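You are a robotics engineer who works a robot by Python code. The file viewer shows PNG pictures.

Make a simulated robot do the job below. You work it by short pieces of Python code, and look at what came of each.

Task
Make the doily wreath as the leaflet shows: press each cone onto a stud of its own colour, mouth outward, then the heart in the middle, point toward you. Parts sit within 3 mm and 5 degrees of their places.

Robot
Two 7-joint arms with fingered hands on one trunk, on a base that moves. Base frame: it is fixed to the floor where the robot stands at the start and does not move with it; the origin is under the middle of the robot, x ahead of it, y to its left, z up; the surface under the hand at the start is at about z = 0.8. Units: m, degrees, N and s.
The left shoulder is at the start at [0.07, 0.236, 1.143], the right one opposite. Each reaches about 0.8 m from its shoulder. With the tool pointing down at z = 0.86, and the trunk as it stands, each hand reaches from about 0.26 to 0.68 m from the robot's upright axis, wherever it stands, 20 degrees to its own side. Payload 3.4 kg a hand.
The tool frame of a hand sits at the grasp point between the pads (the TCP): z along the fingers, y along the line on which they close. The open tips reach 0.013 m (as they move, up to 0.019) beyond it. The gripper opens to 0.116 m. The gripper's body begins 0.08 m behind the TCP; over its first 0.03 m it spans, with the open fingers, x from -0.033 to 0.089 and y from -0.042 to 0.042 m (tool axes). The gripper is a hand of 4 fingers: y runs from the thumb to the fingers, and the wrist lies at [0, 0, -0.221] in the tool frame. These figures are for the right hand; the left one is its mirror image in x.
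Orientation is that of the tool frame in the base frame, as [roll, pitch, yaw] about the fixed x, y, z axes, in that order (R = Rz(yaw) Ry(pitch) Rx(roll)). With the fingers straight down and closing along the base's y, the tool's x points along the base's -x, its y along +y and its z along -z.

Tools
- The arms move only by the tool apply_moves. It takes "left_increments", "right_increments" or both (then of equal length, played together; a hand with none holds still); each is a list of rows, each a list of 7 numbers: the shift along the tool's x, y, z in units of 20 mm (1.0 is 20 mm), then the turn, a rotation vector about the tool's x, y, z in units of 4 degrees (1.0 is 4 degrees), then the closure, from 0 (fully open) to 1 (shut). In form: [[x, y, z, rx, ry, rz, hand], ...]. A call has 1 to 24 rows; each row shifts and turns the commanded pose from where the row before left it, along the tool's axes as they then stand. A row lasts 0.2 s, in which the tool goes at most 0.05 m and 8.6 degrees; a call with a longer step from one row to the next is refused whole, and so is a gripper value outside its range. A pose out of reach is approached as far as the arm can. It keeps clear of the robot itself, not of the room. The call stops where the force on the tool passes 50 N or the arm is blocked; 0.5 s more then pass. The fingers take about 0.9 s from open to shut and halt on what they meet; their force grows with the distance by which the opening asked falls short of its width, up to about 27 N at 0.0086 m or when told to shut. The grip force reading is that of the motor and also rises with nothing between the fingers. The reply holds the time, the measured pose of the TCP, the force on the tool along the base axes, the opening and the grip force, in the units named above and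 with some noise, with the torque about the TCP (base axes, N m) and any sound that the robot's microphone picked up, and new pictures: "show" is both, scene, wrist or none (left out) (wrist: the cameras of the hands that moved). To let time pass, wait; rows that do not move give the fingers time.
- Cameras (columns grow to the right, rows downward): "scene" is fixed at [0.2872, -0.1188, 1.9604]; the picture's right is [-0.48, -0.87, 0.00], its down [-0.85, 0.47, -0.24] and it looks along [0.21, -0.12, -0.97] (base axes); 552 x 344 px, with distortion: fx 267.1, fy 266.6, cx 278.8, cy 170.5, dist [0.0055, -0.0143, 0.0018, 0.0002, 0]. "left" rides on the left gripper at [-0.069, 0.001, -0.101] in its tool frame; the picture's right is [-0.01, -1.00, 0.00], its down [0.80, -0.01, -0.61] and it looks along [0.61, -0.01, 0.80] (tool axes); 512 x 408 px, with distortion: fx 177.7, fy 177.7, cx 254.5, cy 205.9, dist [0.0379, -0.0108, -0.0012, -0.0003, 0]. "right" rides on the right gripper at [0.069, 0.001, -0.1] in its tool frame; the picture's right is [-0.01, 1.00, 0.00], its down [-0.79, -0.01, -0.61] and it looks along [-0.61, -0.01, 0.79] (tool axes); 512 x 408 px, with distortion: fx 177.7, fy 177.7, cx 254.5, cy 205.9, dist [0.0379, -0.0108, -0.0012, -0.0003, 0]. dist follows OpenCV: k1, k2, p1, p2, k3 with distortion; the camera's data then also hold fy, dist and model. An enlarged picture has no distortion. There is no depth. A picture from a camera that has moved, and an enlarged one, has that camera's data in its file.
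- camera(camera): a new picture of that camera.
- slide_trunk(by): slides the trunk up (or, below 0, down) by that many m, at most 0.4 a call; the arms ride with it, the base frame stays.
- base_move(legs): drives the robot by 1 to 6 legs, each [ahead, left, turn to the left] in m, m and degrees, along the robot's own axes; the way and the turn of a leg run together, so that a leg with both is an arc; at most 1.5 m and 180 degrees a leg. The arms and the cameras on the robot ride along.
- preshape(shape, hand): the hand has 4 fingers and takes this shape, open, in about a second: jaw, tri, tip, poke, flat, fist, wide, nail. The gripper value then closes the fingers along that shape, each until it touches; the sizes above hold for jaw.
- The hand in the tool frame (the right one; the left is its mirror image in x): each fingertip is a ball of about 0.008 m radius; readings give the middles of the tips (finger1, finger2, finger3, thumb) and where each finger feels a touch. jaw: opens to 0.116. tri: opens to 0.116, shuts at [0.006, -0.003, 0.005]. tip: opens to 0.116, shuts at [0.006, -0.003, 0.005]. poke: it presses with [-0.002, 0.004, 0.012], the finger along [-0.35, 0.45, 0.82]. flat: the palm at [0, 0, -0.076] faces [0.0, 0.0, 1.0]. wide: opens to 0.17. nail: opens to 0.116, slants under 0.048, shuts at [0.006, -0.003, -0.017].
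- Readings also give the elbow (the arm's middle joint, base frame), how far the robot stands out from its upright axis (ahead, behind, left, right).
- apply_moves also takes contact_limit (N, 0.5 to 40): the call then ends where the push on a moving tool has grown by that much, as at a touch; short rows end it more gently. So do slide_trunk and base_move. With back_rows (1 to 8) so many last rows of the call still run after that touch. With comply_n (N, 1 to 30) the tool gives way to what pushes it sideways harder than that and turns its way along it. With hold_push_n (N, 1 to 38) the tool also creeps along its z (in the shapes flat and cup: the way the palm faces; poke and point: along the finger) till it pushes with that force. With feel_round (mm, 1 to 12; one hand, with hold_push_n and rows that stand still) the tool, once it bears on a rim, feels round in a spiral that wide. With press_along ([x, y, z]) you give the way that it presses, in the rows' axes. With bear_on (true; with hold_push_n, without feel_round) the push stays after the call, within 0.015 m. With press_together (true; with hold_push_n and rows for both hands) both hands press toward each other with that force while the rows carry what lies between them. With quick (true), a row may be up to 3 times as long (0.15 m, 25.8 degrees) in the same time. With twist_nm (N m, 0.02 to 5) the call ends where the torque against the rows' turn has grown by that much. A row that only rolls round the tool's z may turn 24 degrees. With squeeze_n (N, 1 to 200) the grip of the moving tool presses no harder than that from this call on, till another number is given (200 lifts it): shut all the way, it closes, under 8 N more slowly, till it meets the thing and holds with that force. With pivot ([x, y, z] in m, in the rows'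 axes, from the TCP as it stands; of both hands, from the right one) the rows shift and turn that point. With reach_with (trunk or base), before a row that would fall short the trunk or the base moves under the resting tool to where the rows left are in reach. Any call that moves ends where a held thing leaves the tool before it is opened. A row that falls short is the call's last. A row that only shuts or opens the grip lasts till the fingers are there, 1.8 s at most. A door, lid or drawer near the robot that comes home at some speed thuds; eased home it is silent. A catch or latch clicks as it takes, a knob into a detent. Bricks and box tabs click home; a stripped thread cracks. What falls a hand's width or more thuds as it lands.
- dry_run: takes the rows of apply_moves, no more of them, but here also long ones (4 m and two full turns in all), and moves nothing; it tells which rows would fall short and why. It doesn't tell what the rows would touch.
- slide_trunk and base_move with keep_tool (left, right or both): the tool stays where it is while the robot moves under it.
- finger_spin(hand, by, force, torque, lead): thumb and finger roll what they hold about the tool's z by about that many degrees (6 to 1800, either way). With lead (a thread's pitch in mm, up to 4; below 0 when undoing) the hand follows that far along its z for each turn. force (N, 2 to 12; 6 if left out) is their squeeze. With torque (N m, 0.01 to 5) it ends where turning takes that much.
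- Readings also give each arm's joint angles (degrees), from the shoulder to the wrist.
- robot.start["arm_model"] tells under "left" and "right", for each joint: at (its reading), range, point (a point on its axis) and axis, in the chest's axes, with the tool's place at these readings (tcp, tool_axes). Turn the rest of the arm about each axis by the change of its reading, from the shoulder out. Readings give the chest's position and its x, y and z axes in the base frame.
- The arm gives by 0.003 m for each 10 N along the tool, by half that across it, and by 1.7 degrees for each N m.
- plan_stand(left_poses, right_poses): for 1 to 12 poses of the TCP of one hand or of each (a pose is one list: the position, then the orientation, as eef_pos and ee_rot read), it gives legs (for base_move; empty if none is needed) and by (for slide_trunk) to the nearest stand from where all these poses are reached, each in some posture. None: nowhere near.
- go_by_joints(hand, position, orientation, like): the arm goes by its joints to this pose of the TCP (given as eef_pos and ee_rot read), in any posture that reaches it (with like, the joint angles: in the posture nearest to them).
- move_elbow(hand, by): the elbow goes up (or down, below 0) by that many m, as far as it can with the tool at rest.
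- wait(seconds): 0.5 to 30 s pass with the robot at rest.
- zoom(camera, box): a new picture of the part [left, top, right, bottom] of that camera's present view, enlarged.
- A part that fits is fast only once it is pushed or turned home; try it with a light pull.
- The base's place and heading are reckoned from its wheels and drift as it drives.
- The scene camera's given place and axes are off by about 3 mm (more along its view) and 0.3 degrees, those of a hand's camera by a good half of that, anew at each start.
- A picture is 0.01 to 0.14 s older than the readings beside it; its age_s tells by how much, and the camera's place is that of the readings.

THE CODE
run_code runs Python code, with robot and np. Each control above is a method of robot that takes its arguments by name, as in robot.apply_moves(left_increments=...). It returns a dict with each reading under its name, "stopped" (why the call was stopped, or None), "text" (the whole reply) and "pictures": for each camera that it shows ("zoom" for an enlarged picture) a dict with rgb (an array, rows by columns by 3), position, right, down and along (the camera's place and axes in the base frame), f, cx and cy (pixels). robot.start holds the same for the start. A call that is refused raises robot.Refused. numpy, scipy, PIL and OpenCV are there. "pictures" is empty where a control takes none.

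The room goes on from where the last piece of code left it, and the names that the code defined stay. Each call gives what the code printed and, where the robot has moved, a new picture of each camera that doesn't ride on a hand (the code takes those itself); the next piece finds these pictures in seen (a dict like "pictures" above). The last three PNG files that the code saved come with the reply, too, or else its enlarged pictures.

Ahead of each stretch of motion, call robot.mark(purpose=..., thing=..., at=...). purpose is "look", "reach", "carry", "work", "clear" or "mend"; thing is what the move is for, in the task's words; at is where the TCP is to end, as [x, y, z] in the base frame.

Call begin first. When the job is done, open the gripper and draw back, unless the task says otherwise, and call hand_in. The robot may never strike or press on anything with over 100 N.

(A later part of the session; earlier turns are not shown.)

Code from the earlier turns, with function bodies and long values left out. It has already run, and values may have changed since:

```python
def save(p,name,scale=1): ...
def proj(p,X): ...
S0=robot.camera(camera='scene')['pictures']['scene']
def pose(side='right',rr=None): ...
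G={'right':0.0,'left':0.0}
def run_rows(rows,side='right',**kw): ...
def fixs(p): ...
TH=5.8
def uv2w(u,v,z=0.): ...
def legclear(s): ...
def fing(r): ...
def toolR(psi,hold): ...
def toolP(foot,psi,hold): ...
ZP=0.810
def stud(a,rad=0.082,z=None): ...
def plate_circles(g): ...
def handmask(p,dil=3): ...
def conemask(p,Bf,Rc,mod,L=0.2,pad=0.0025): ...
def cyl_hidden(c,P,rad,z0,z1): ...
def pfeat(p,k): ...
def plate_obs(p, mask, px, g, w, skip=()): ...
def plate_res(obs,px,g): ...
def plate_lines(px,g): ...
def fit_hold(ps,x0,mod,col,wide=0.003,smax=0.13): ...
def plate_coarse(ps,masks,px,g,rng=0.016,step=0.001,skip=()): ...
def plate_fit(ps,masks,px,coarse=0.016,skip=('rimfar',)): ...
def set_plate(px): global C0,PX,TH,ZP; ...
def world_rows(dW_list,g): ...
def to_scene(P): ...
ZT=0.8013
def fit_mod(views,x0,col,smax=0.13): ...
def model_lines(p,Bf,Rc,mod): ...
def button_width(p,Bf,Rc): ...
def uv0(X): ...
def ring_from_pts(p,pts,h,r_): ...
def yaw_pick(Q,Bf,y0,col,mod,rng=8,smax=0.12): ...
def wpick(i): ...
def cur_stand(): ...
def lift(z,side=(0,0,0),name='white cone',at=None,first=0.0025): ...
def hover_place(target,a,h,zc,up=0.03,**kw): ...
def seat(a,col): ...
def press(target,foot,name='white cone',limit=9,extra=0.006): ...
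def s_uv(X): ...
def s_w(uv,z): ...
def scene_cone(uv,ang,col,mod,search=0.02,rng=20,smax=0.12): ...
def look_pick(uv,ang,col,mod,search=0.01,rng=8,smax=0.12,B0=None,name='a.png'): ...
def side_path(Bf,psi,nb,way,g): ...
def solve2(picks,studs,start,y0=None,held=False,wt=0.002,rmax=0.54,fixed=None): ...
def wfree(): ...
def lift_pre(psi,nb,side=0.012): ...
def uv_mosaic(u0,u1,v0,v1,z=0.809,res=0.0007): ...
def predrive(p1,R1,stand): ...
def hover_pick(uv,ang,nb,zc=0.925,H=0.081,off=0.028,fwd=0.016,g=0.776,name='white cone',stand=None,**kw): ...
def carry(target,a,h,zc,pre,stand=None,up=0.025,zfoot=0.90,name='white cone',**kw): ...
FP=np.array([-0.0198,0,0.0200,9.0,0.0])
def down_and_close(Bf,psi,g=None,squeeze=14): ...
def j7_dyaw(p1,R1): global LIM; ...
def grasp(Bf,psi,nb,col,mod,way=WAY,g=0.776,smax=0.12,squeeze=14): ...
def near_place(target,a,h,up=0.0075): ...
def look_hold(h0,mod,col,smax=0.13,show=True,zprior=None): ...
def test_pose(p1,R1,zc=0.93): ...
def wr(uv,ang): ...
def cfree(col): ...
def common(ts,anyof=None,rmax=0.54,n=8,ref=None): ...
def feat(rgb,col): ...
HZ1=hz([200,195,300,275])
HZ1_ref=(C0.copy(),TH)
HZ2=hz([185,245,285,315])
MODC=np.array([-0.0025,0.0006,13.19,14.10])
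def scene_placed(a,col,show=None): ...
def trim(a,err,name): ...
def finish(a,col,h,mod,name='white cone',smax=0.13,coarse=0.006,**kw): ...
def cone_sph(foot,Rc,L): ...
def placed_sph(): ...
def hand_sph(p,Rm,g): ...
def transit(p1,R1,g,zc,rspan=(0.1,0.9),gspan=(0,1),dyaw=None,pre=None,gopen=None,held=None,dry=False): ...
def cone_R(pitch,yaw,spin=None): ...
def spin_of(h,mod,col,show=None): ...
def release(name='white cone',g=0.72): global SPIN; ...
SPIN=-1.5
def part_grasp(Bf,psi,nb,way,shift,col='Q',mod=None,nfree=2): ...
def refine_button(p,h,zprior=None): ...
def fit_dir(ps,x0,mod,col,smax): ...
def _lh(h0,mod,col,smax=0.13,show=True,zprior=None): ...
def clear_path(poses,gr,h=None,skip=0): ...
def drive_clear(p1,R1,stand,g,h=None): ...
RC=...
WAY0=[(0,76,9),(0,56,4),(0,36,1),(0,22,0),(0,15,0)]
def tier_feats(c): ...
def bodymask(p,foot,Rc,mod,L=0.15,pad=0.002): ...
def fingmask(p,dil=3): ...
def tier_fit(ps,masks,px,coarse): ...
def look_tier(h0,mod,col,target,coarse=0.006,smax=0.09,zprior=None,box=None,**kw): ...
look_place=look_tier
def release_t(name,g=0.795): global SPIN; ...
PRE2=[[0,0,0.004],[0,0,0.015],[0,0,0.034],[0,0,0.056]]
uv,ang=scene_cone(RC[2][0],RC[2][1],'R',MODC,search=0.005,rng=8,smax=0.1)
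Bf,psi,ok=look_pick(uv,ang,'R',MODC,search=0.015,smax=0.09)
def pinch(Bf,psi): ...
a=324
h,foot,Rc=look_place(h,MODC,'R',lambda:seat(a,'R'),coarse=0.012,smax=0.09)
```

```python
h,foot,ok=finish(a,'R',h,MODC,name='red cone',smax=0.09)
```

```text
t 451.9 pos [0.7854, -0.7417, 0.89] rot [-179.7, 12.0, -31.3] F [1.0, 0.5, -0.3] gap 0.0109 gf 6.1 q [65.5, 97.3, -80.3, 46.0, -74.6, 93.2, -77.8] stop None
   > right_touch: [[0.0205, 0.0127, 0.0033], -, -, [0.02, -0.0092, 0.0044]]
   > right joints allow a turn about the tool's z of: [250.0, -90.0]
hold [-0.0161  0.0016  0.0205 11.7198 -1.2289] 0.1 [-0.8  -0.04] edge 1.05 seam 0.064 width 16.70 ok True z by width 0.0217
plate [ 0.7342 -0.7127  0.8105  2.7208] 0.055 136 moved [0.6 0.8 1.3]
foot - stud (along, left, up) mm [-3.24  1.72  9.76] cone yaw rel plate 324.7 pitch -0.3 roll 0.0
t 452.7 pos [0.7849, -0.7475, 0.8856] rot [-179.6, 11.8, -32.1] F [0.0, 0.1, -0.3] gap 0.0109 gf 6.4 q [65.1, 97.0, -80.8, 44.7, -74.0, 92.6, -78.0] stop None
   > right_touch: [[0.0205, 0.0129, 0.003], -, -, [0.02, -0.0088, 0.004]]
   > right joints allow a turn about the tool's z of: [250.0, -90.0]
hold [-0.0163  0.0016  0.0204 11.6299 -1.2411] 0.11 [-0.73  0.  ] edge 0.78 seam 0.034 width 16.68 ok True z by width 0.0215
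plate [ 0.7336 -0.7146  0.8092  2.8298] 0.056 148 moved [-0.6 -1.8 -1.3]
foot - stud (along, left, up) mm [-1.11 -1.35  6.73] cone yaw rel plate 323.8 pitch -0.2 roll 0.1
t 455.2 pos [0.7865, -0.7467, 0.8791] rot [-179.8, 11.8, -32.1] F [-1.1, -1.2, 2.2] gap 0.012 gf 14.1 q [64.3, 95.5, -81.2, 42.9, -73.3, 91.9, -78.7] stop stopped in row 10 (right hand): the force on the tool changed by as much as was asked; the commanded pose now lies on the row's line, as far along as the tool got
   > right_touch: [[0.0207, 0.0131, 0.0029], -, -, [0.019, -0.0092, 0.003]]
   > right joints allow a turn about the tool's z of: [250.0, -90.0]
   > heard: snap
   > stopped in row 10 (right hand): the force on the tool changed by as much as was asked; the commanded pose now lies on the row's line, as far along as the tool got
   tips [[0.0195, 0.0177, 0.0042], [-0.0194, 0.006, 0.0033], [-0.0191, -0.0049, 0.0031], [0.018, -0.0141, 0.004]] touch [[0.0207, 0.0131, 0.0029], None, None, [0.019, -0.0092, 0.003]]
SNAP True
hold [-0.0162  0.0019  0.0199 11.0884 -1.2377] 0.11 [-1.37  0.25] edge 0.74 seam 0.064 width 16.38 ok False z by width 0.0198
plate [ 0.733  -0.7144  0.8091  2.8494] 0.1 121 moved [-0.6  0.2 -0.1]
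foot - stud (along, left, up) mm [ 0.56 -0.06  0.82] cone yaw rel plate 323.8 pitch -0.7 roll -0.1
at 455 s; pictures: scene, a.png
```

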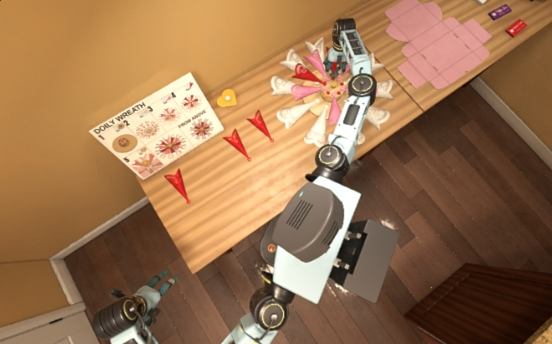

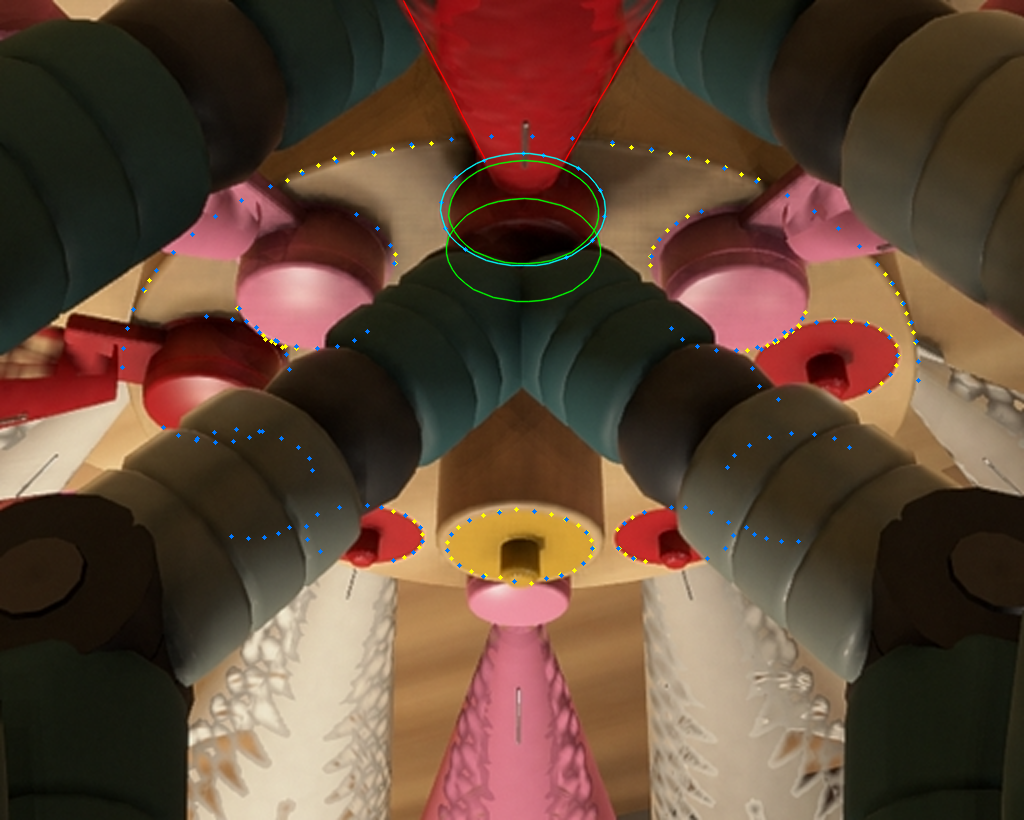

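```python
def try_stand(stand):
    print('stand',stand,'leg',round(legclear(stand),3))
    T_=[(f'R{i+1}',toolP(uv2w(*RC[i][0],ZT),RC[i][1]+TH,FP),toolR(RC[i][1]+TH,FP)) for i in (4,1,0)]
    T_+=[(f's{a_}',toolP(seat(a_,'R'),a_+TH,FP+[0,0,0,2,0]),toolR(a_+TH,FP+[0,0,0,2,0])) for a_ in (252,180,108)]
    hh=np.array([0.019,0,0.022,4,0]); T_+=[('heart',toolP(uv2w(0.245,0.425,ZT),201.7+TH,hh),toolR(201.7+TH,hh)),('post',toolP(stud(0,0,ZP+0.073),180+TH,hh),toolR(180+TH,hh))]
    for nm,p,Rm in T_:
        print(nm,end=' '); print('     ',test_pose(*predrive(p,Rm,stand),zc=0.96)[:200])
try_stand((-0.455,0.55,25))
```

```text
stand (-0.455, 0.55, 25) leg 0.095
R5 turn 36 [ 77.  -6. -90.  49. -91.  84.  -6.] 0.0
      every row is in reach
R2 turn 42 [ 59.  62. -75. 118. -99.  88. -13.] 0.0
      every row is in reach
R1 turn 42 [ 50.  88. -70. 122. -94.  79. -33.] 0.0
      every row is in reach
s252 turn -68 [ 57. 113. -94.  55. -49.  75. -24.] 0.0
      every row is in reach
s180 turn -140 [ 57. 138. -95. 101. -63.  50.  68.] 0.0
      every row is in reach
s108 turn -212 [ 52. 129. -82. 111. -87.  59. 173.] 0.0
      every row is in reach
heart turn -119 [ 76.  42. -81.  46. -98.  79.  96.] 0.0
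      every row is in reach
post turn -140 [ 54. 121. -80.  83. -68.  68.  75.] 0.0
      every row is in reach
at 455 s; pictures: scene
```

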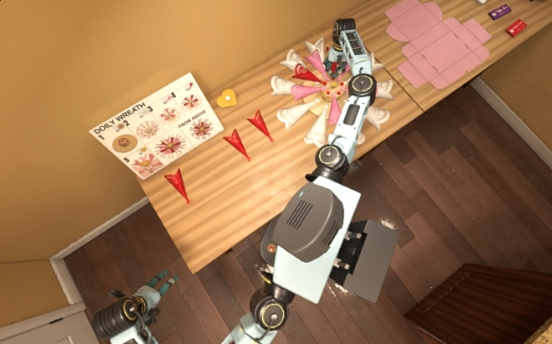

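```python
try_stand((-0.505,0.605,24))
try_stand((-0.455,0.47,22))
```

```text
stand (-0.505, 0.605, 24) leg 0.08
R5 turn 37 [ 77.   4. -89.  55. -92.  85. -11.] 0.0
      every row is in reach
R2 turn 43 [ 59.  67. -72. 111. -97.  87. -27.] 0.0
      every row is in reach
R1 turn 43 [ 51.  88. -69. 109. -91.  81. -47.] 0.0
      every row is in reach
s252 turn -67 [ 21.  87. -33.  11. -71.  89. -36.] 0.0342
      right hand would fall short: row 3, 4, 5, 6 (row 3: the arm is stretched; short by 0.013 m and 6.0 degrees; no clear posture reaches the last pose from here; it does with the base 0.0 m ahead and -0.1
s180 turn -139 [ 57. 124. -92.  78. -59.  56.  60.] 0.0
      every row is in reach
s108 turn -211 [ 50. 117. -78.  90. -83.  63. 162.] 0.0
      every row is in reach
heart turn -118 [ 80.  24. -83.   2. -92.  77.  70.] 0.0267
      right hand would fall short: row 9, 10 (row 9: the arm is stretched; short by 0.034 m and 7.0 degrees; no clear posture reaches the last pose from here; it does with the base 0.1 m ahead and 0.0 to th
post turn -139 [ 51. 102. -70.  51. -71.  77.  63.] 0.0
      every row is in reach
stand (-0.455, 0.47, 22) leg 0.169
R5 turn 39 [ 78. -23. -90.   4. -90.  83. -23.] 0.2299
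      right hand would fall short: row 15, 16 (row 15: joint 2 at its end (1 is at the shoulder); short by 0.066 m and 4.0 degrees; no clear posture reaches the last pose from here; it does with the base 0.
R2 turn 45 [ 68.  41. -82. 105. -98.  89.  -8.] 0.0
      every row is in reach
R1 turn 45 [ 58.  67. -73. 117. -98.  87. -22.] 0.0
      every row is in reach
s252 turn -65 [ 55. 120. -85.  83. -57.  68.  -5.] 0.0
      every row is in reach
s180 turn -137 [ 55. 139. -88. 119. -76.  48.  89.] 0.0
      every row is in reach
s108 turn 151 [  52.  122.  -75.  123.  -95.   67. -169.] 0.0
      every row is in reach
heart turn -116 [ 80.  14. -86.  13. -94.  77.  89.] 0.0002
      every row is in reach
post turn -137 [ 55. 120. -74. 100. -76.  69.  93.] 0.0
      every row is in reach
at 455 s; pictures: scene
```

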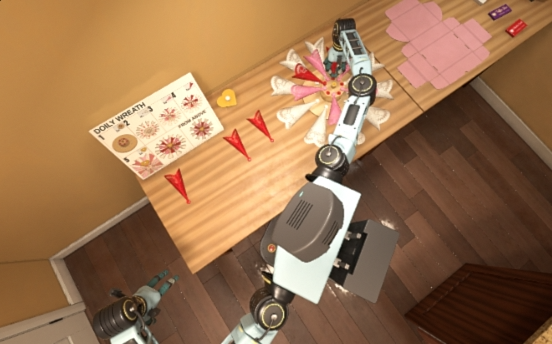

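```python
stand=(-0.527,0.635,24); print(legclear(stand))
uv,ang=RC[4]
r=release_t('red cone')
r=hover_pick(uv,ang,0,H=0.088,off=0.0,fwd=0.014,g=0.76,pre=PRE2,zc=0.975,name='red cone',gspan=(0.4,0.5),stand=stand)
Bf,psi,ok=look_pick(uv,ang,'R',MODC,search=0.02,smax=0.09); print(ok)
```

```text
0.08022072575266503
t 456.2 pos [0.7886, -0.7455, 0.88] rot [-179.7, 11.8, -32.2] F [-1.6, 0.3, 0.1] gap 0.0234 gf 0.1 q [64.4, 95.9, -80.9, 43.5, -73.5, 92.0, -78.3] stop None
   > right joints allow a turn about the tool's z of: [250.0, -90.0]
   tips [[0.0192, 0.023, 0.0044], [-0.0188, 0.014, 0.0034], [-0.0185, -0.0133, 0.0035], [0.0176, -0.0195, 0.0045]] touch None
turn 37 [ 85.  12. -84.  68. -88.  93.  -6.] 0.0
clear [-3  0 14 32 48 63 60 48 37 43 61 75 83 99 99 99 99 99 99 99 99 99 99]
23 rows; every row is in reach
t 462.2 pos [0.6464, 0.0127, 0.9072] rot [180.0, 9.0, 4.7] F [-0.2, 0.1, -0.3] gap 0.0275 gf 0.1 q [83.2, 12.9, -81.4, 69.8, -89.8, 94.9, -5.0] stop None
   > right joints allow a turn about the tool's z of: [170.0, -160.0]
base [0.1781, -0.1087, 27.5] wanted [ 0.1751 -0.1063] 26.849408174917677
t 464.3 pos [0.6308, 0.1096, 0.9065] rot [179.9, 9.0, -1.0] F [1.4, -0.5, 0.3] gap 0.0275 gf 0.0 q [83.2, 13.0, -81.4, 69.8, -89.8, 94.9, -5.0] stop None
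button [0.6266 0.1116 0.8013] uv [-0.0652  0.8302] r 8.07 n 48 yaw rel -5.2
True
at 464 s; pictures: scene, a.png
```

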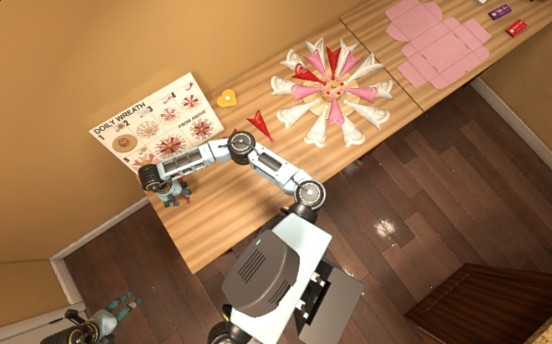

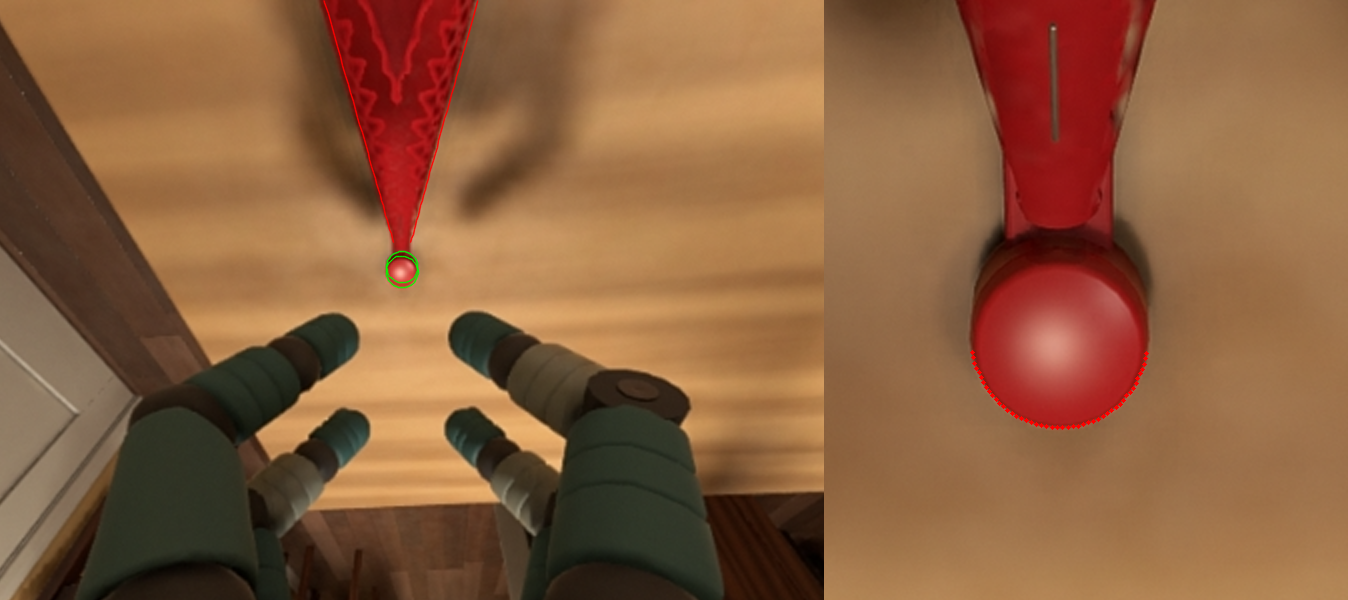

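```python
h=pinch(Bf,psi)
a=108
r=carry(seat(a,'R'),a,h,0.975,lift_pre(psi,0),up=0.033,name='red cone',held=h,rspan=(0.05,0.8))
h,foot,Rc=look_place(h,MODC,'R',lambda:seat(a,'R'),coarse=0.016,smax=0.09); print(spin_of(h,MODC,'R'))
```

```text
t 465.7 pos [0.6483, 0.1088, 0.8254] rot [180.0, 9.1, -2.5] F [0.0, -0.5, -0.6] gap 0.0275 gf 0.0 q [76.5, 10.6, -85.3, 61.2, -93.8, 86.9, -10.3] stop None
   > right joints allow a turn about the tool's z of: [180.0, -160.0]
   tips [[0.0186, 0.0205, 0.0045], [-0.0194, 0.0221, 0.0042], [-0.0191, -0.0207, 0.0035], [0.0181, -0.0222, 0.0056]] touch None
button [0.6265 0.1095 0.8013] uv [-0.0655  0.8281] r 7.91 n 48 yaw rel -5.2
t 467.1 pos [0.6504, 0.1101, 0.8175] rot [-179.9, 9.1, -2.5] F [0.3, -0.3, 0.0] gap 0.0275 gf 0.1 q [75.8, 10.1, -85.6, 60.1, -94.2, 86.1, -11.0] stop stopped in row 4 (right hand): the force on the tool changed by as much as was asked; the commanded pose now lies on the row's line, as far along as the tool got
   > right joints allow a turn about the tool's z of: [180.0, -160.0]
   > stopped in row 4 (right hand): the force on the tool changed by as much as was asked; the commanded pose now lies on the row's line, as far along as the tool got
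   touch z 0.8175 planned 0.818
t 468.6 pos [0.651, 0.1113, 0.8186] rot [-179.9, 9.1, -2.5] F [0.0, 0.3, 1.3] gap 0.0139 gf 1.3 q [75.9, 10.1, -85.5, 60.0, -94.1, 86.2, -11.1] stop None
   > right_touch: [[0.0202, 0.0123, 0.0041], -, -, [0.0203, -0.0115, 0.0045]]
   > right joints allow a turn about the tool's z of: [180.0, -160.0]
   tips [[0.0188, 0.0193, 0.0037], [-0.0193, 0.0068, 0.0047], [-0.0182, -0.0069, 0.0051], [0.0175, -0.0187, 0.004]] touch [[0.0202, 0.0123, 0.0041], None, None, [0.0203, -0.0115, 0.0045]]
t 469.7 pos [0.6508, 0.1113, 0.819] rot [-179.9, 9.2, -2.4] F [-0.5, -0.4, 1.4] gap 0.0129 gf 13.4 q [75.9, 10.1, -85.5, 59.9, -94.0, 86.3, -11.2] stop None
   > right_touch: [[0.0199, 0.012, 0.0043], -, -, [0.0184, -0.0115, 0.0029]]
   > right joints allow a turn about the tool's z of: [180.0, -160.0]
   tips [[0.0189, 0.0166, 0.0042], [-0.0196, 0.0059, 0.0051], [-0.0191, -0.0051, 0.0039], [0.0186, -0.0167, 0.0046]] touch [[0.0199, 0.012, 0.0043], None, None, [0.0184, -0.0115, 0.0029]]
hold [-0.0207  0.0006  0.021   9.4767 -0.3134] 0.19 [-2.54  0.02] edge 0.56 seam 0.012 width 16.12 ok False z by width 0.0205
(np.float64(-0.2), np.float64(0.427), array([0.34, 0.36]))
turn -246 [ 52. 114. -73.  78. -80.  71. 153.] 0.0
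clear [43 48 59 73 85 97 99 99 99 99 99 99 99 99 99 99 99 99 99 99 99 99 99 99 99 99 95 85 77 75 75 69 60 57 56 52 39 26]
38 rows; every row is in reach
t 480.0 pos [0.7089, -0.6527, 0.9137] rot [180.0, 9.6, 111.3] F [0.7, -0.4, -0.7] gap 0.0129 gf 16.0 q [81.0, 112.6, -87.3, 79.2, -94.1, 80.6, 153.5] stop None
   > right_touch: [[0.0199, 0.0107, 0.0025], -, -, [0.0186, -0.0115, 0.0028]]
   > right joints allow a turn about the tool's z of: [20.0, -320.0]
   tips [[0.0192, 0.0165, 0.0035], [-0.0196, 0.0059, 0.0051], [-0.0187, -0.0047, 0.0033], [0.0186, -0.0167, 0.0046]] touch [[0.0199, 0.0107, 0.0025], None, None, [0.0186, -0.0115, 0.0028]]
hold [-0.0191  0.001   0.0211 11.7227  0.6255] 0.11 [0.19 0.07] edge 0.60 seam 0.058 width 16.93 ok True z by width 0.0216
plate [ 0.733  -0.7118  0.8101  2.7411] 0.065 115 moved [-0.   2.6  1. ]
foot - stud (along, left, up) mm [-0.59  0.45 33.03] cone yaw rel plate 109.2 pitch 2.1 roll 0.1
(np.float64(-0.5), np.float64(0.433), array([0.03, 0.12]))
at 480 s; pictures: scene, b.png, a.png
```

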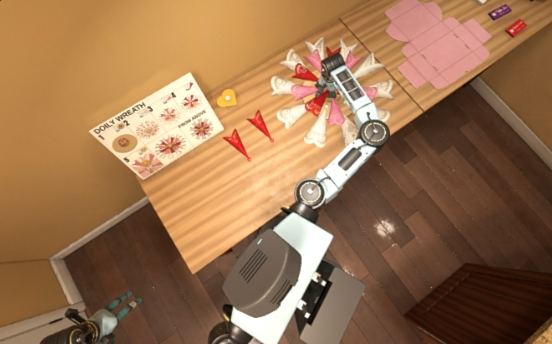

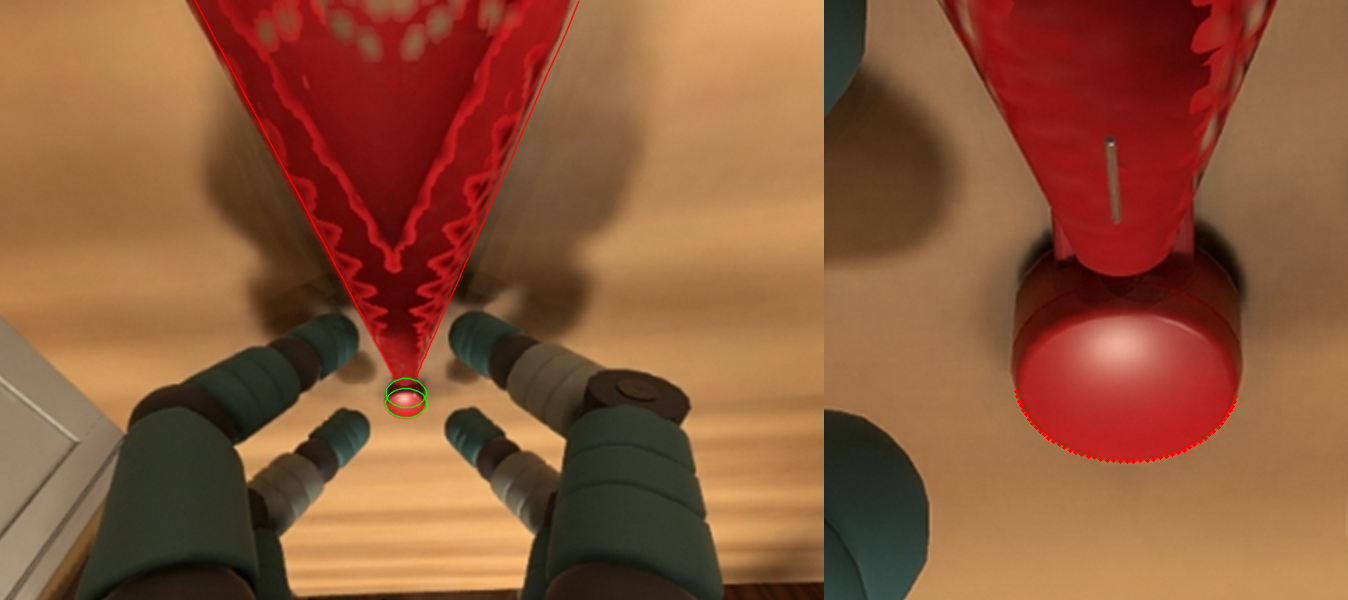

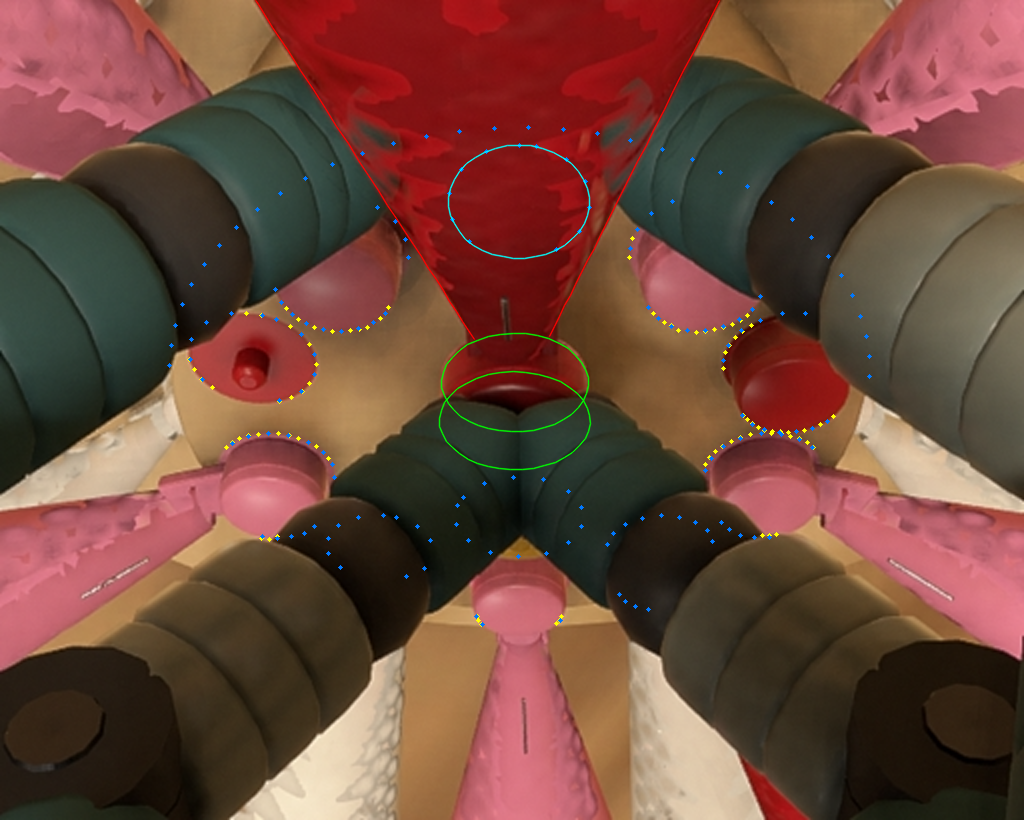

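```python
h,foot,ok=finish(a,'R',h,MODC,name='red cone',smax=0.09)
```

```text
t 481.2 pos [0.7098, -0.6495, 0.8883] rot [179.8, 11.6, 110.2] F [-0.1, 0.6, -0.6] gap 0.0129 gf 15.9 q [79.6, 112.9, -91.4, 81.7, -95.2, 74.8, 157.8] stop None
   > right_touch: [[0.0207, 0.0108, 0.0034], -, -, [0.0185, -0.0119, 0.003]]
   > right joints allow a turn about the tool's z of: [10.0, -330.0]
hold [-0.0191  0.0009  0.0216 11.7794  0.7129] 0.12 [-0.27 -0.01] edge 0.78 seam 0.030 width 16.62 ok True z by width 0.0231
plate [ 0.7347 -0.7108  0.8108  2.8302] 0.086 108 moved [1.7 1.  0.7]
foot - stud (along, left, up) mm [1.09 0.73 7.14] cone yaw rel plate 108.1 pitch 0.2 roll -0.1
t 484.0 pos [0.7091, -0.6498, 0.8803] rot [179.7, 11.8, 110.2] F [-0.4, 1.2, 1.8] gap 0.0129 gf 16.2 q [78.9, 112.3, -92.3, 81.0, -94.8, 73.3, 157.9] stop stopped in row 11 (right hand): the force on the tool changed by as much as was asked; the commanded pose now lies on the row's line, as far along as the tool got
   > right_touch: [[0.0197, 0.0108, 0.0024], -, -, [0.0184, -0.0123, 0.0031]]
   > right joints allow a turn about the tool's z of: [10.0, -330.0]
   > heard: snap
   > stopped in row 11 (right hand): the force on the tool changed by as much as was asked; the commanded pose now lies on the row's line, as far along as the tool got
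   tips [[0.0192, 0.0165, 0.0035], [-0.0196, 0.0059, 0.0051], [-0.0187, -0.0047, 0.0033], [0.0186, -0.0167, 0.0046]] touch [[0.0197, 0.0108, 0.0024], None, None, [0.0184, -0.0123, 0.0031]]
SNAP True
hold [-0.0186  0.0009  0.0208 11.7367  0.7207] 0.12 [0.06 0.04] edge 0.57 seam 0.031 width 16.90 ok True z by width 0.0209
plate [ 0.7328 -0.7104  0.81    2.7922] 0.062 100 moved [-1.8  0.4 -0.9]
foot - stud (along, left, up) mm [ 0.59 -0.1   0.77] cone yaw rel plate 108.2 pitch -0.1 roll -0.1
at 484 s; pictures: scene, a.png
```

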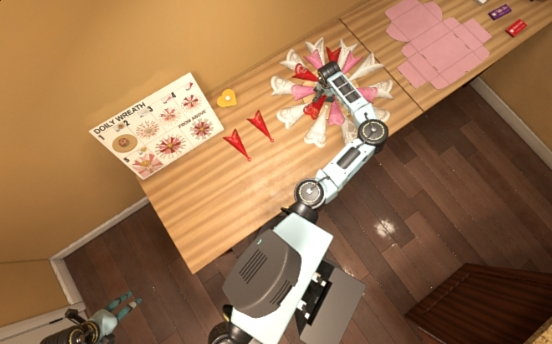

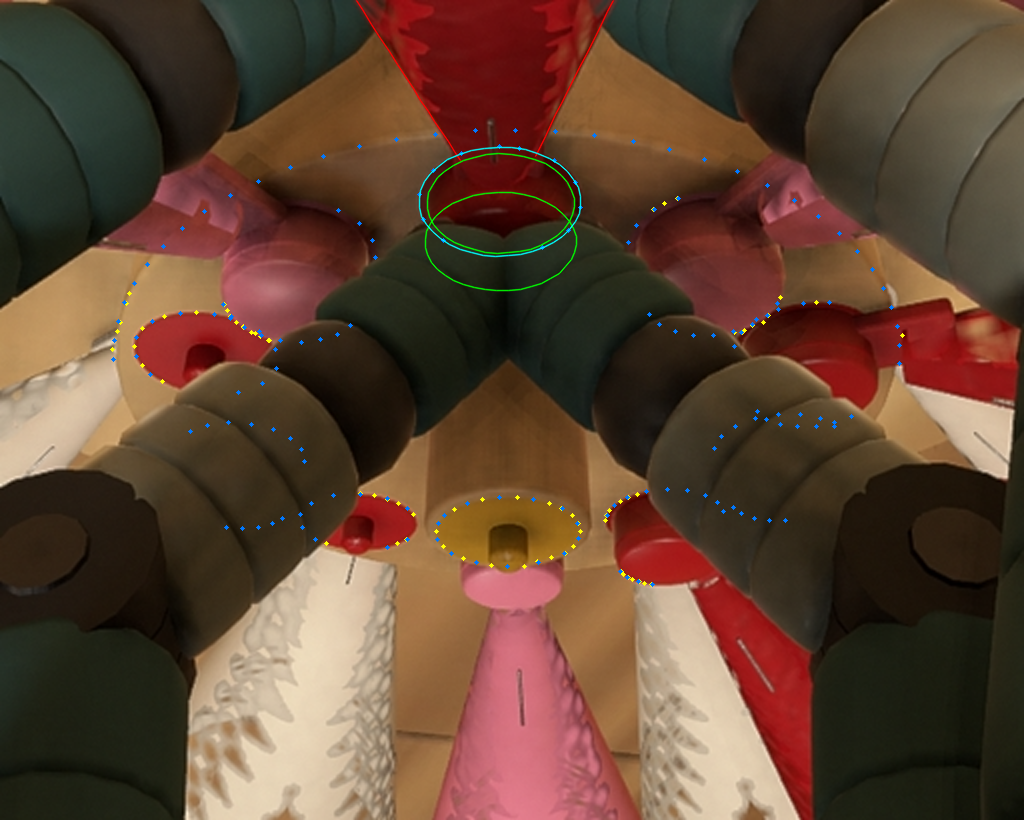

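```python
uv,ang=scene_cone(RC[1][0],RC[1][1],'R',MODC,search=0.005,rng=8,smax=0.1)
r=release_t('red cone')
r=hover_pick(uv,ang,0,H=0.08,off=0.0,fwd=0.014,g=0.76,pre=PRE2,zc=0.975,name='red cone',gspan=(0.4,0.5))
Bf,psi,ok=look_pick(uv,ang,'R',MODC,search=0.015,smax=0.09); print(ok)
```

```text
scene: uv [-0.0582  0.5061] ang 3.8 score 0.3
t 485.1 pos [0.7098, -0.6496, 0.882] rot [179.7, 11.7, 110.1] F [-0.9, 0.4, -0.5] gap 0.0234 gf 0.1 q [78.9, 112.4, -91.9, 81.0, -94.6, 73.6, 157.8] stop None
   > right joints allow a turn about the tool's z of: [10.0, -330.0]
   tips [[0.0191, 0.0185, 0.0033], [-0.0188, 0.0175, 0.0055], [-0.0192, -0.0171, 0.0049], [0.0183, -0.0201, 0.0036]] touch None
turn 256 [ 63.  74. -65. 114. -89.  97. -30.] 0.0
clear [ 1  4 16 34 44 46 44 42 39 36 35 35 37 38 39 42 48 56 65 77 77 78 82 88 96 99 99 99 99 99 99 99 99 99 99 99 99 99]
38 rows; every row is in reach
t 494.4 pos [0.661, -0.2054, 0.8976] rot [-179.7, 9.0, 6.4] F [0.1, -0.5, -0.1] gap 0.028 gf 0.0 q [80.9, 75.5, -84.2, 114.8, -85.4, 92.3, -29.7] stop None
   > right joints allow a turn about the tool's z of: [200.0, -140.0]
button [ 0.6543 -0.2089  0.8013] uv [-0.0541  0.5048] r 8.07 n 48 yaw rel 3.3
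True
at 494 s; pictures: scene, b.png, a.png
```

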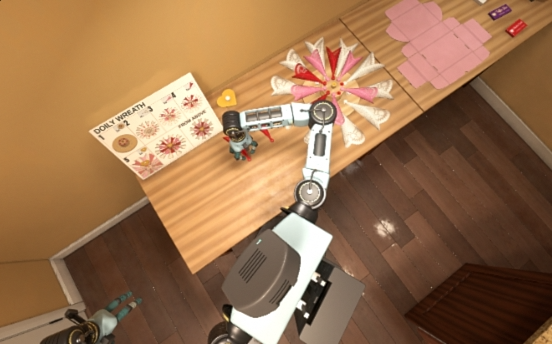

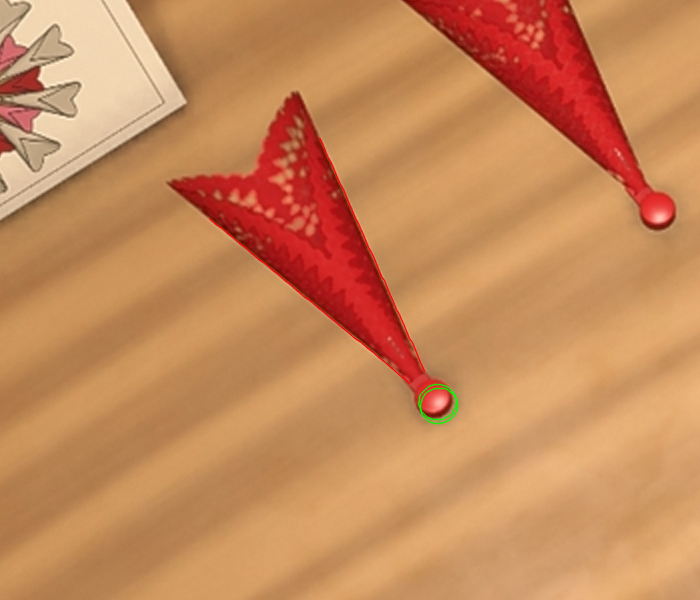

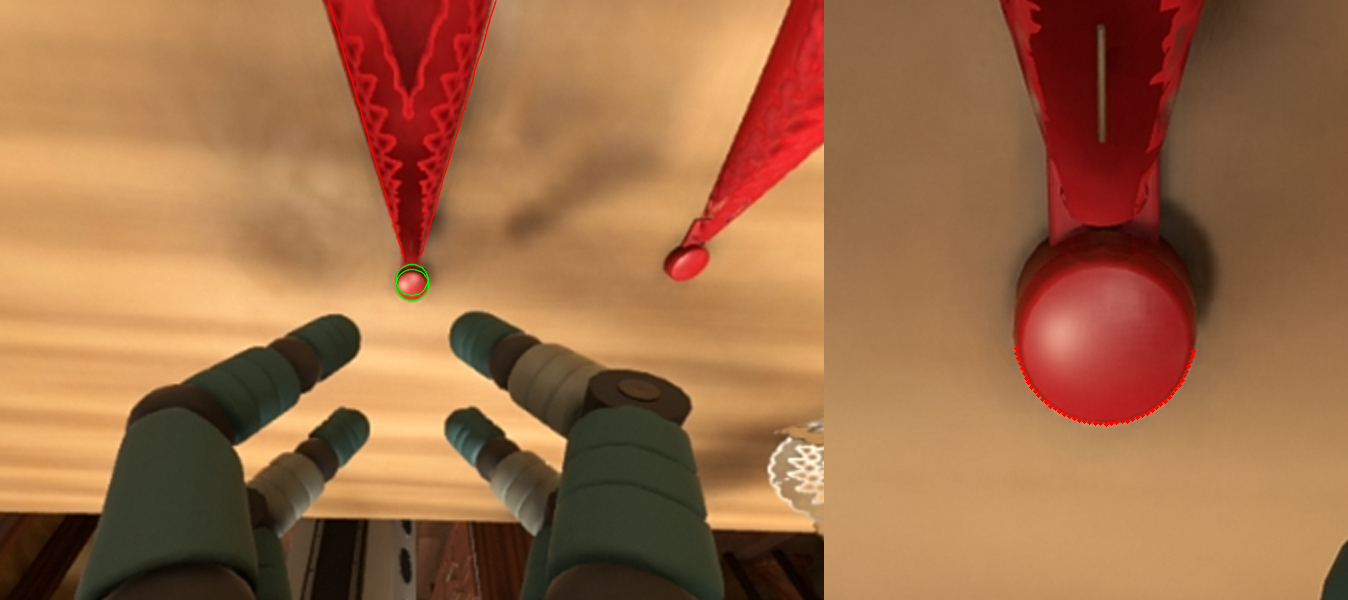

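```python
h=pinch(Bf,psi)
a=180
r=carry(seat(a,'R'),a,h,0.975,lift_pre(psi,0),up=0.033,name='red cone',held=h,rspan=(0.05,0.8))
h,foot,Rc=look_place(h,MODC,'R',lambda:seat(a,'R'),coarse=0.014,smax=0.09); print(spin_of(h,MODC,'R'))
```

```text
t 495.9 pos [0.6764, -0.2086, 0.8265] rot [179.9, 9.2, 6.3] F [-0.4, -0.4, -0.7] gap 0.028 gf 0.2 q [73.4, 72.2, -88.0, 108.3, -91.7, 83.5, -33.2] stop None
   > right joints allow a turn about the tool's z of: [200.0, -140.0]
   tips [[0.0181, 0.0209, 0.0043], [-0.0187, 0.0221, 0.0047], [-0.0189, -0.022, 0.0046], [0.0185, -0.0222, 0.0046]] touch None
button [ 0.6541 -0.2093  0.8013] uv [-0.0542  0.5043] r 7.96 n 48 yaw rel 3.8
t 497.5 pos [0.6756, -0.2065, 0.8181] rot [179.9, 8.8, 6.4] F [-1.1, -1.0, 2.4] gap 0.0264 gf 0.0 q [72.4, 71.4, -88.3, 107.6, -92.5, 82.2, -33.1] stop stopped in row 6 (right hand): the force on the tool changed by as much as was asked; the commanded pose now lies on the row's line, as far along as the tool got
   > right_touch: [[0.0232, 0.0244, 0.0145], -, -, [0.0244, -0.0237, 0.0141]]
   > right joints allow a turn about the tool's z of: [200.0, -140.0]
   > stopped in row 6 (right hand): the force on the tool changed by as much as was asked; the commanded pose now lies on the row's line, as far along as the tool got
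   touch z 0.8181 planned 0.818
t 499.1 pos [0.676, -0.2081, 0.8188] rot [179.7, 9.1, 6.3] F [-0.5, -0.3, 1.3] gap 0.0135 gf 13.1 q [72.6, 71.5, -88.2, 107.7, -92.3, 82.6, -33.0] stop None
   > right_touch: [[0.0204, 0.0121, 0.0051], -, -, [0.0203, -0.0112, 0.0031]]
   > right joints allow a turn about the tool's z of: [200.0, -140.0]
   tips [[0.0193, 0.018, 0.0049], [-0.0197, 0.0063, 0.0044], [-0.0187, -0.005, 0.0044], [0.0195, -0.0174, 0.0037]] touch [[0.0204, 0.0121, 0.0051], None, None, [0.0203, -0.0112, 0.0031]]
hold [-0.0186  0.0019  0.021  10.6264  0.4652] 0.29 [-2.43 -0.  ] edge 0.50 seam 0.025 width 16.98 ok True z by width 0.0211
(np.float64(0.5), np.float64(0.54), array([0.51, 0.38]))
turn -184 [ 60. 119. -87.  66. -61.  66.  58.] 0.0
clear [36 42 52 66 78 94 99 99 99 99 91 80 75 75 71 58 53 53 54 53 49 47 47 47 46 45 44 47 38 25]
30 rows; every row is in reach
t 507.0 pos [0.6651, -0.7158, 0.9082] rot [179.8, 11.0, -177.6] F [0.2, -0.2, 0.5] gap 0.0132 gf 13.9 q [85.9, 119.4, -91.1, 66.4, -80.8, 77.1, 61.1] stop None
   > right_touch: [[0.0202, 0.0113, 0.0032], -, -, [0.0198, -0.011, 0.0034]]
   > right joints allow a turn about the tool's z of: [110.0, -230.0]
   tips [[0.019, 0.0152, 0.0045], [-0.0194, 0.006, 0.0034], [-0.0187, -0.005, 0.0044], [0.019, -0.0163, 0.0045]] touch [[0.0202, 0.0113, 0.0032], None, None, [0.0198, -0.011, 0.0034]]
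hold [-0.0175  0.0018  0.0209 13.4029  0.6612] 0.11 [1.47 0.25] edge 0.93 seam 0.084 width 16.85 ok True z by width 0.0215
plate [ 0.7308 -0.7107  0.8093  2.8231] 0.098 124 moved [-2.  -0.3 -0.7]
foot - stud (along, left, up) mm [ 2.72  0.17 28.8 ] cone yaw rel plate 180.3 pitch 2.4 roll -0.1
(np.float64(0.4), np.float64(0.377), array([-0.15, -0.09]))
at 507 s; pictures: scene, b.png, a.png
```

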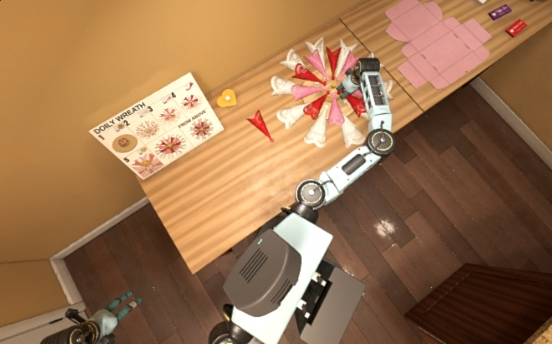

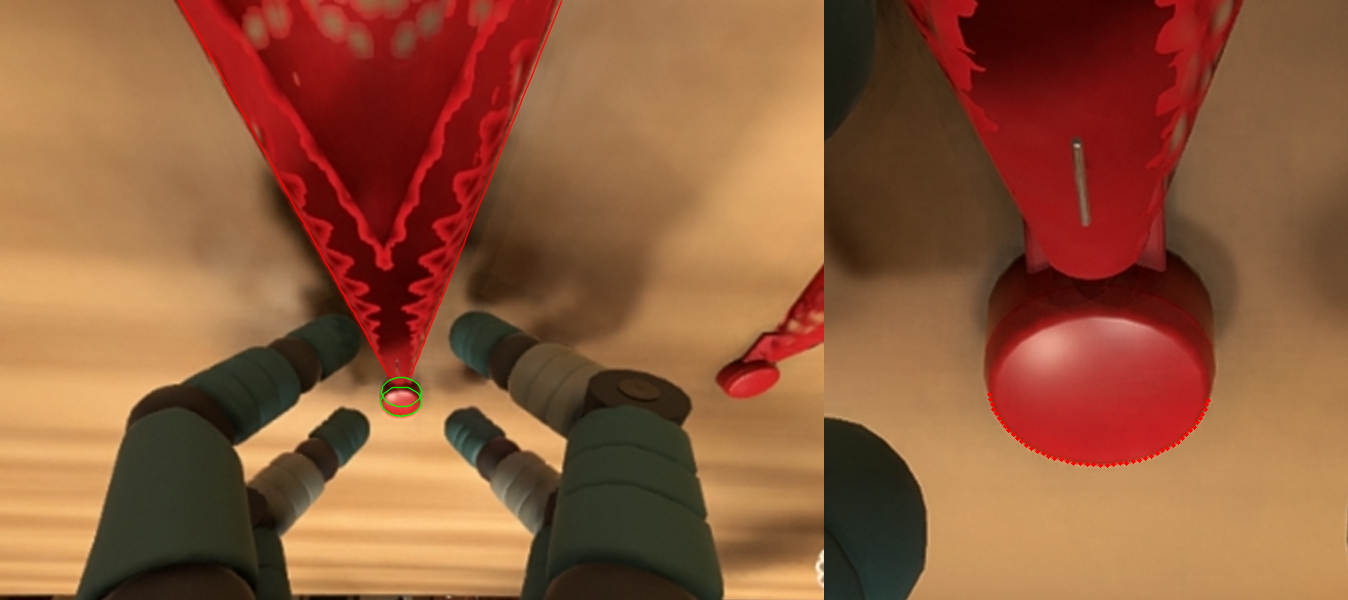

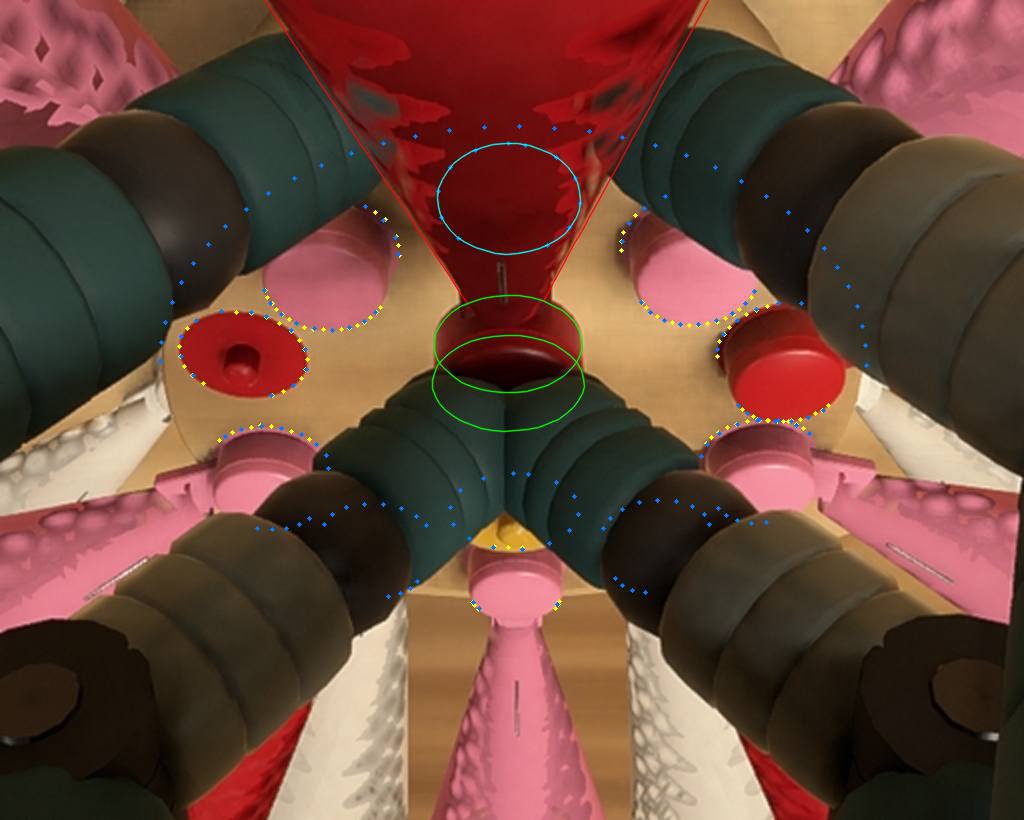

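```python
h[3]=12.3
h,foot,ok=finish(a,'R',h,MODC,name='red cone',smax=0.09)
```

```text
t 508.0 pos [0.6675, -0.7145, 0.8894] rot [179.9, 11.9, -177.7] F [0.0, -0.4, -0.7] gap 0.0132 gf 13.8 q [86.5, 119.7, -96.0, 67.1, -78.8, 71.8, 60.6] stop None
   > right_touch: [[0.0204, 0.0107, 0.0026], -, -, [0.0199, -0.0107, 0.0032]]
   > right joints allow a turn about the tool's z of: [110.0, -230.0]
hold [-0.0172  0.0017  0.0209 12.718   0.7828] 0.11 [-0.28  0.  ] edge 0.68 seam 0.060 width 16.80 ok True z by width 0.0216
plate [ 0.7317 -0.7101  0.81    2.6567] 0.094 152 moved [0.9 0.6 0.7]
foot - stud (along, left, up) mm [ 1.23 -0.19  9.52] cone yaw rel plate 180.4 pitch 0.8 roll 0.1
t 510.9 pos [0.6707, -0.7136, 0.8795] rot [180.0, 12.3, -177.8] F [-1.1, 0.0, 3.6] gap 0.0136 gf 14.3 q [86.7, 119.1, -98.1, 66.6, -77.8, 69.8, 60.3] stop stopped in row 12 (right hand): the force on the tool changed by as much as was asked; the commanded pose now lies on the row's line, as far along as the tool got
   > right_touch: [[0.0202, 0.0107, 0.0033], -, -, [0.0195, -0.0112, 0.0028]]
   > right joints allow a turn about the tool's z of: [110.0, -230.0]
   > heard: snap
   > stopped in row 12 (right hand): the force on the tool changed by as much as was asked; the commanded pose now lies on the row's line, as far along as the tool got
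   tips [[0.019, 0.0152, 0.0045], [-0.0194, 0.006, 0.0034], [-0.0196, -0.0056, 0.0026], [0.019, -0.0163, 0.0045]] touch [[0.0202, 0.0107, 0.0033], None, None, [0.0195, -0.0112, 0.0028]]
SNAP True
hold [-0.0167  0.0015  0.0199 12.3496  0.6256] 0.11 [0.02 0.09] edge 0.52 seam 0.075 width 16.85 ok True z by width 0.0202
plate [ 0.7336 -0.7095  0.8099  2.7491] 0.102 127 moved [ 1.9  0.6 -0. ]
foot - stud (along, left, up) mm [ 0.53 -0.16  0.68] cone yaw rel plate 180.1 pitch 0.1 roll 0.1
at 511 s; pictures: scene, a.png
```

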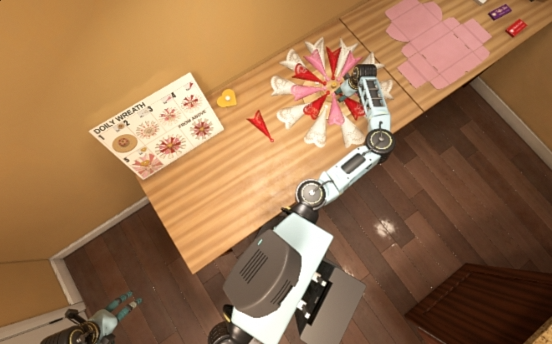

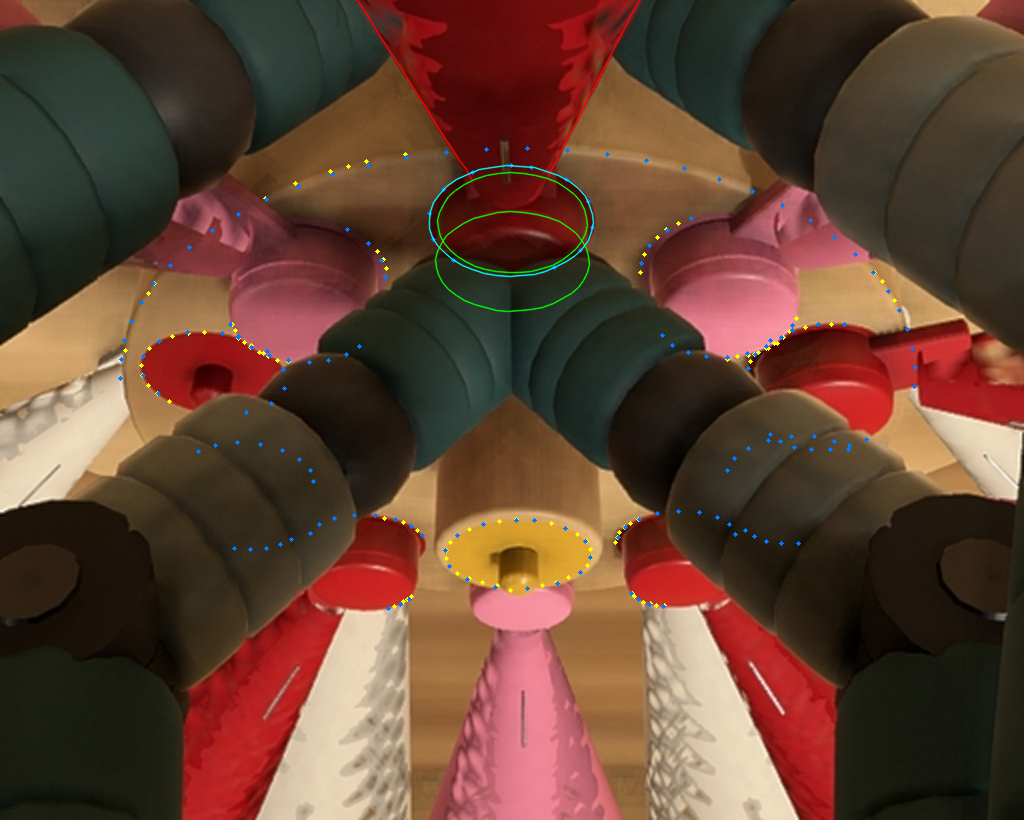

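```python
S=fixs(S0); u,v=proj(S,s_w((0.245,0.425),0.81))[0]
ZH=fixs(robot.zoom(camera='scene',box=[int(u-30),int(v-19),int(u+30),int(v+18)])['pictures']['zoom']); save(ZH,'a.png',2); save(HZ2,'b.png',2)
print(ZH['rgb'].shape,HZ1['rgb'].shape,HZ2['rgb'].shape,HZ1['position'],HZ2['position'],HZ1_ref)
```

```text
(347, 552, 3) (410, 512, 3) (410, 512, 3) [ 0.7162 -0.2651  0.9825] [ 0.6999 -0.2427  0.9048] (array([ 0.741 , -0.7099]), np.float64(3.1603548343259367))
at 511 s; pictures: a.png, b.png
```

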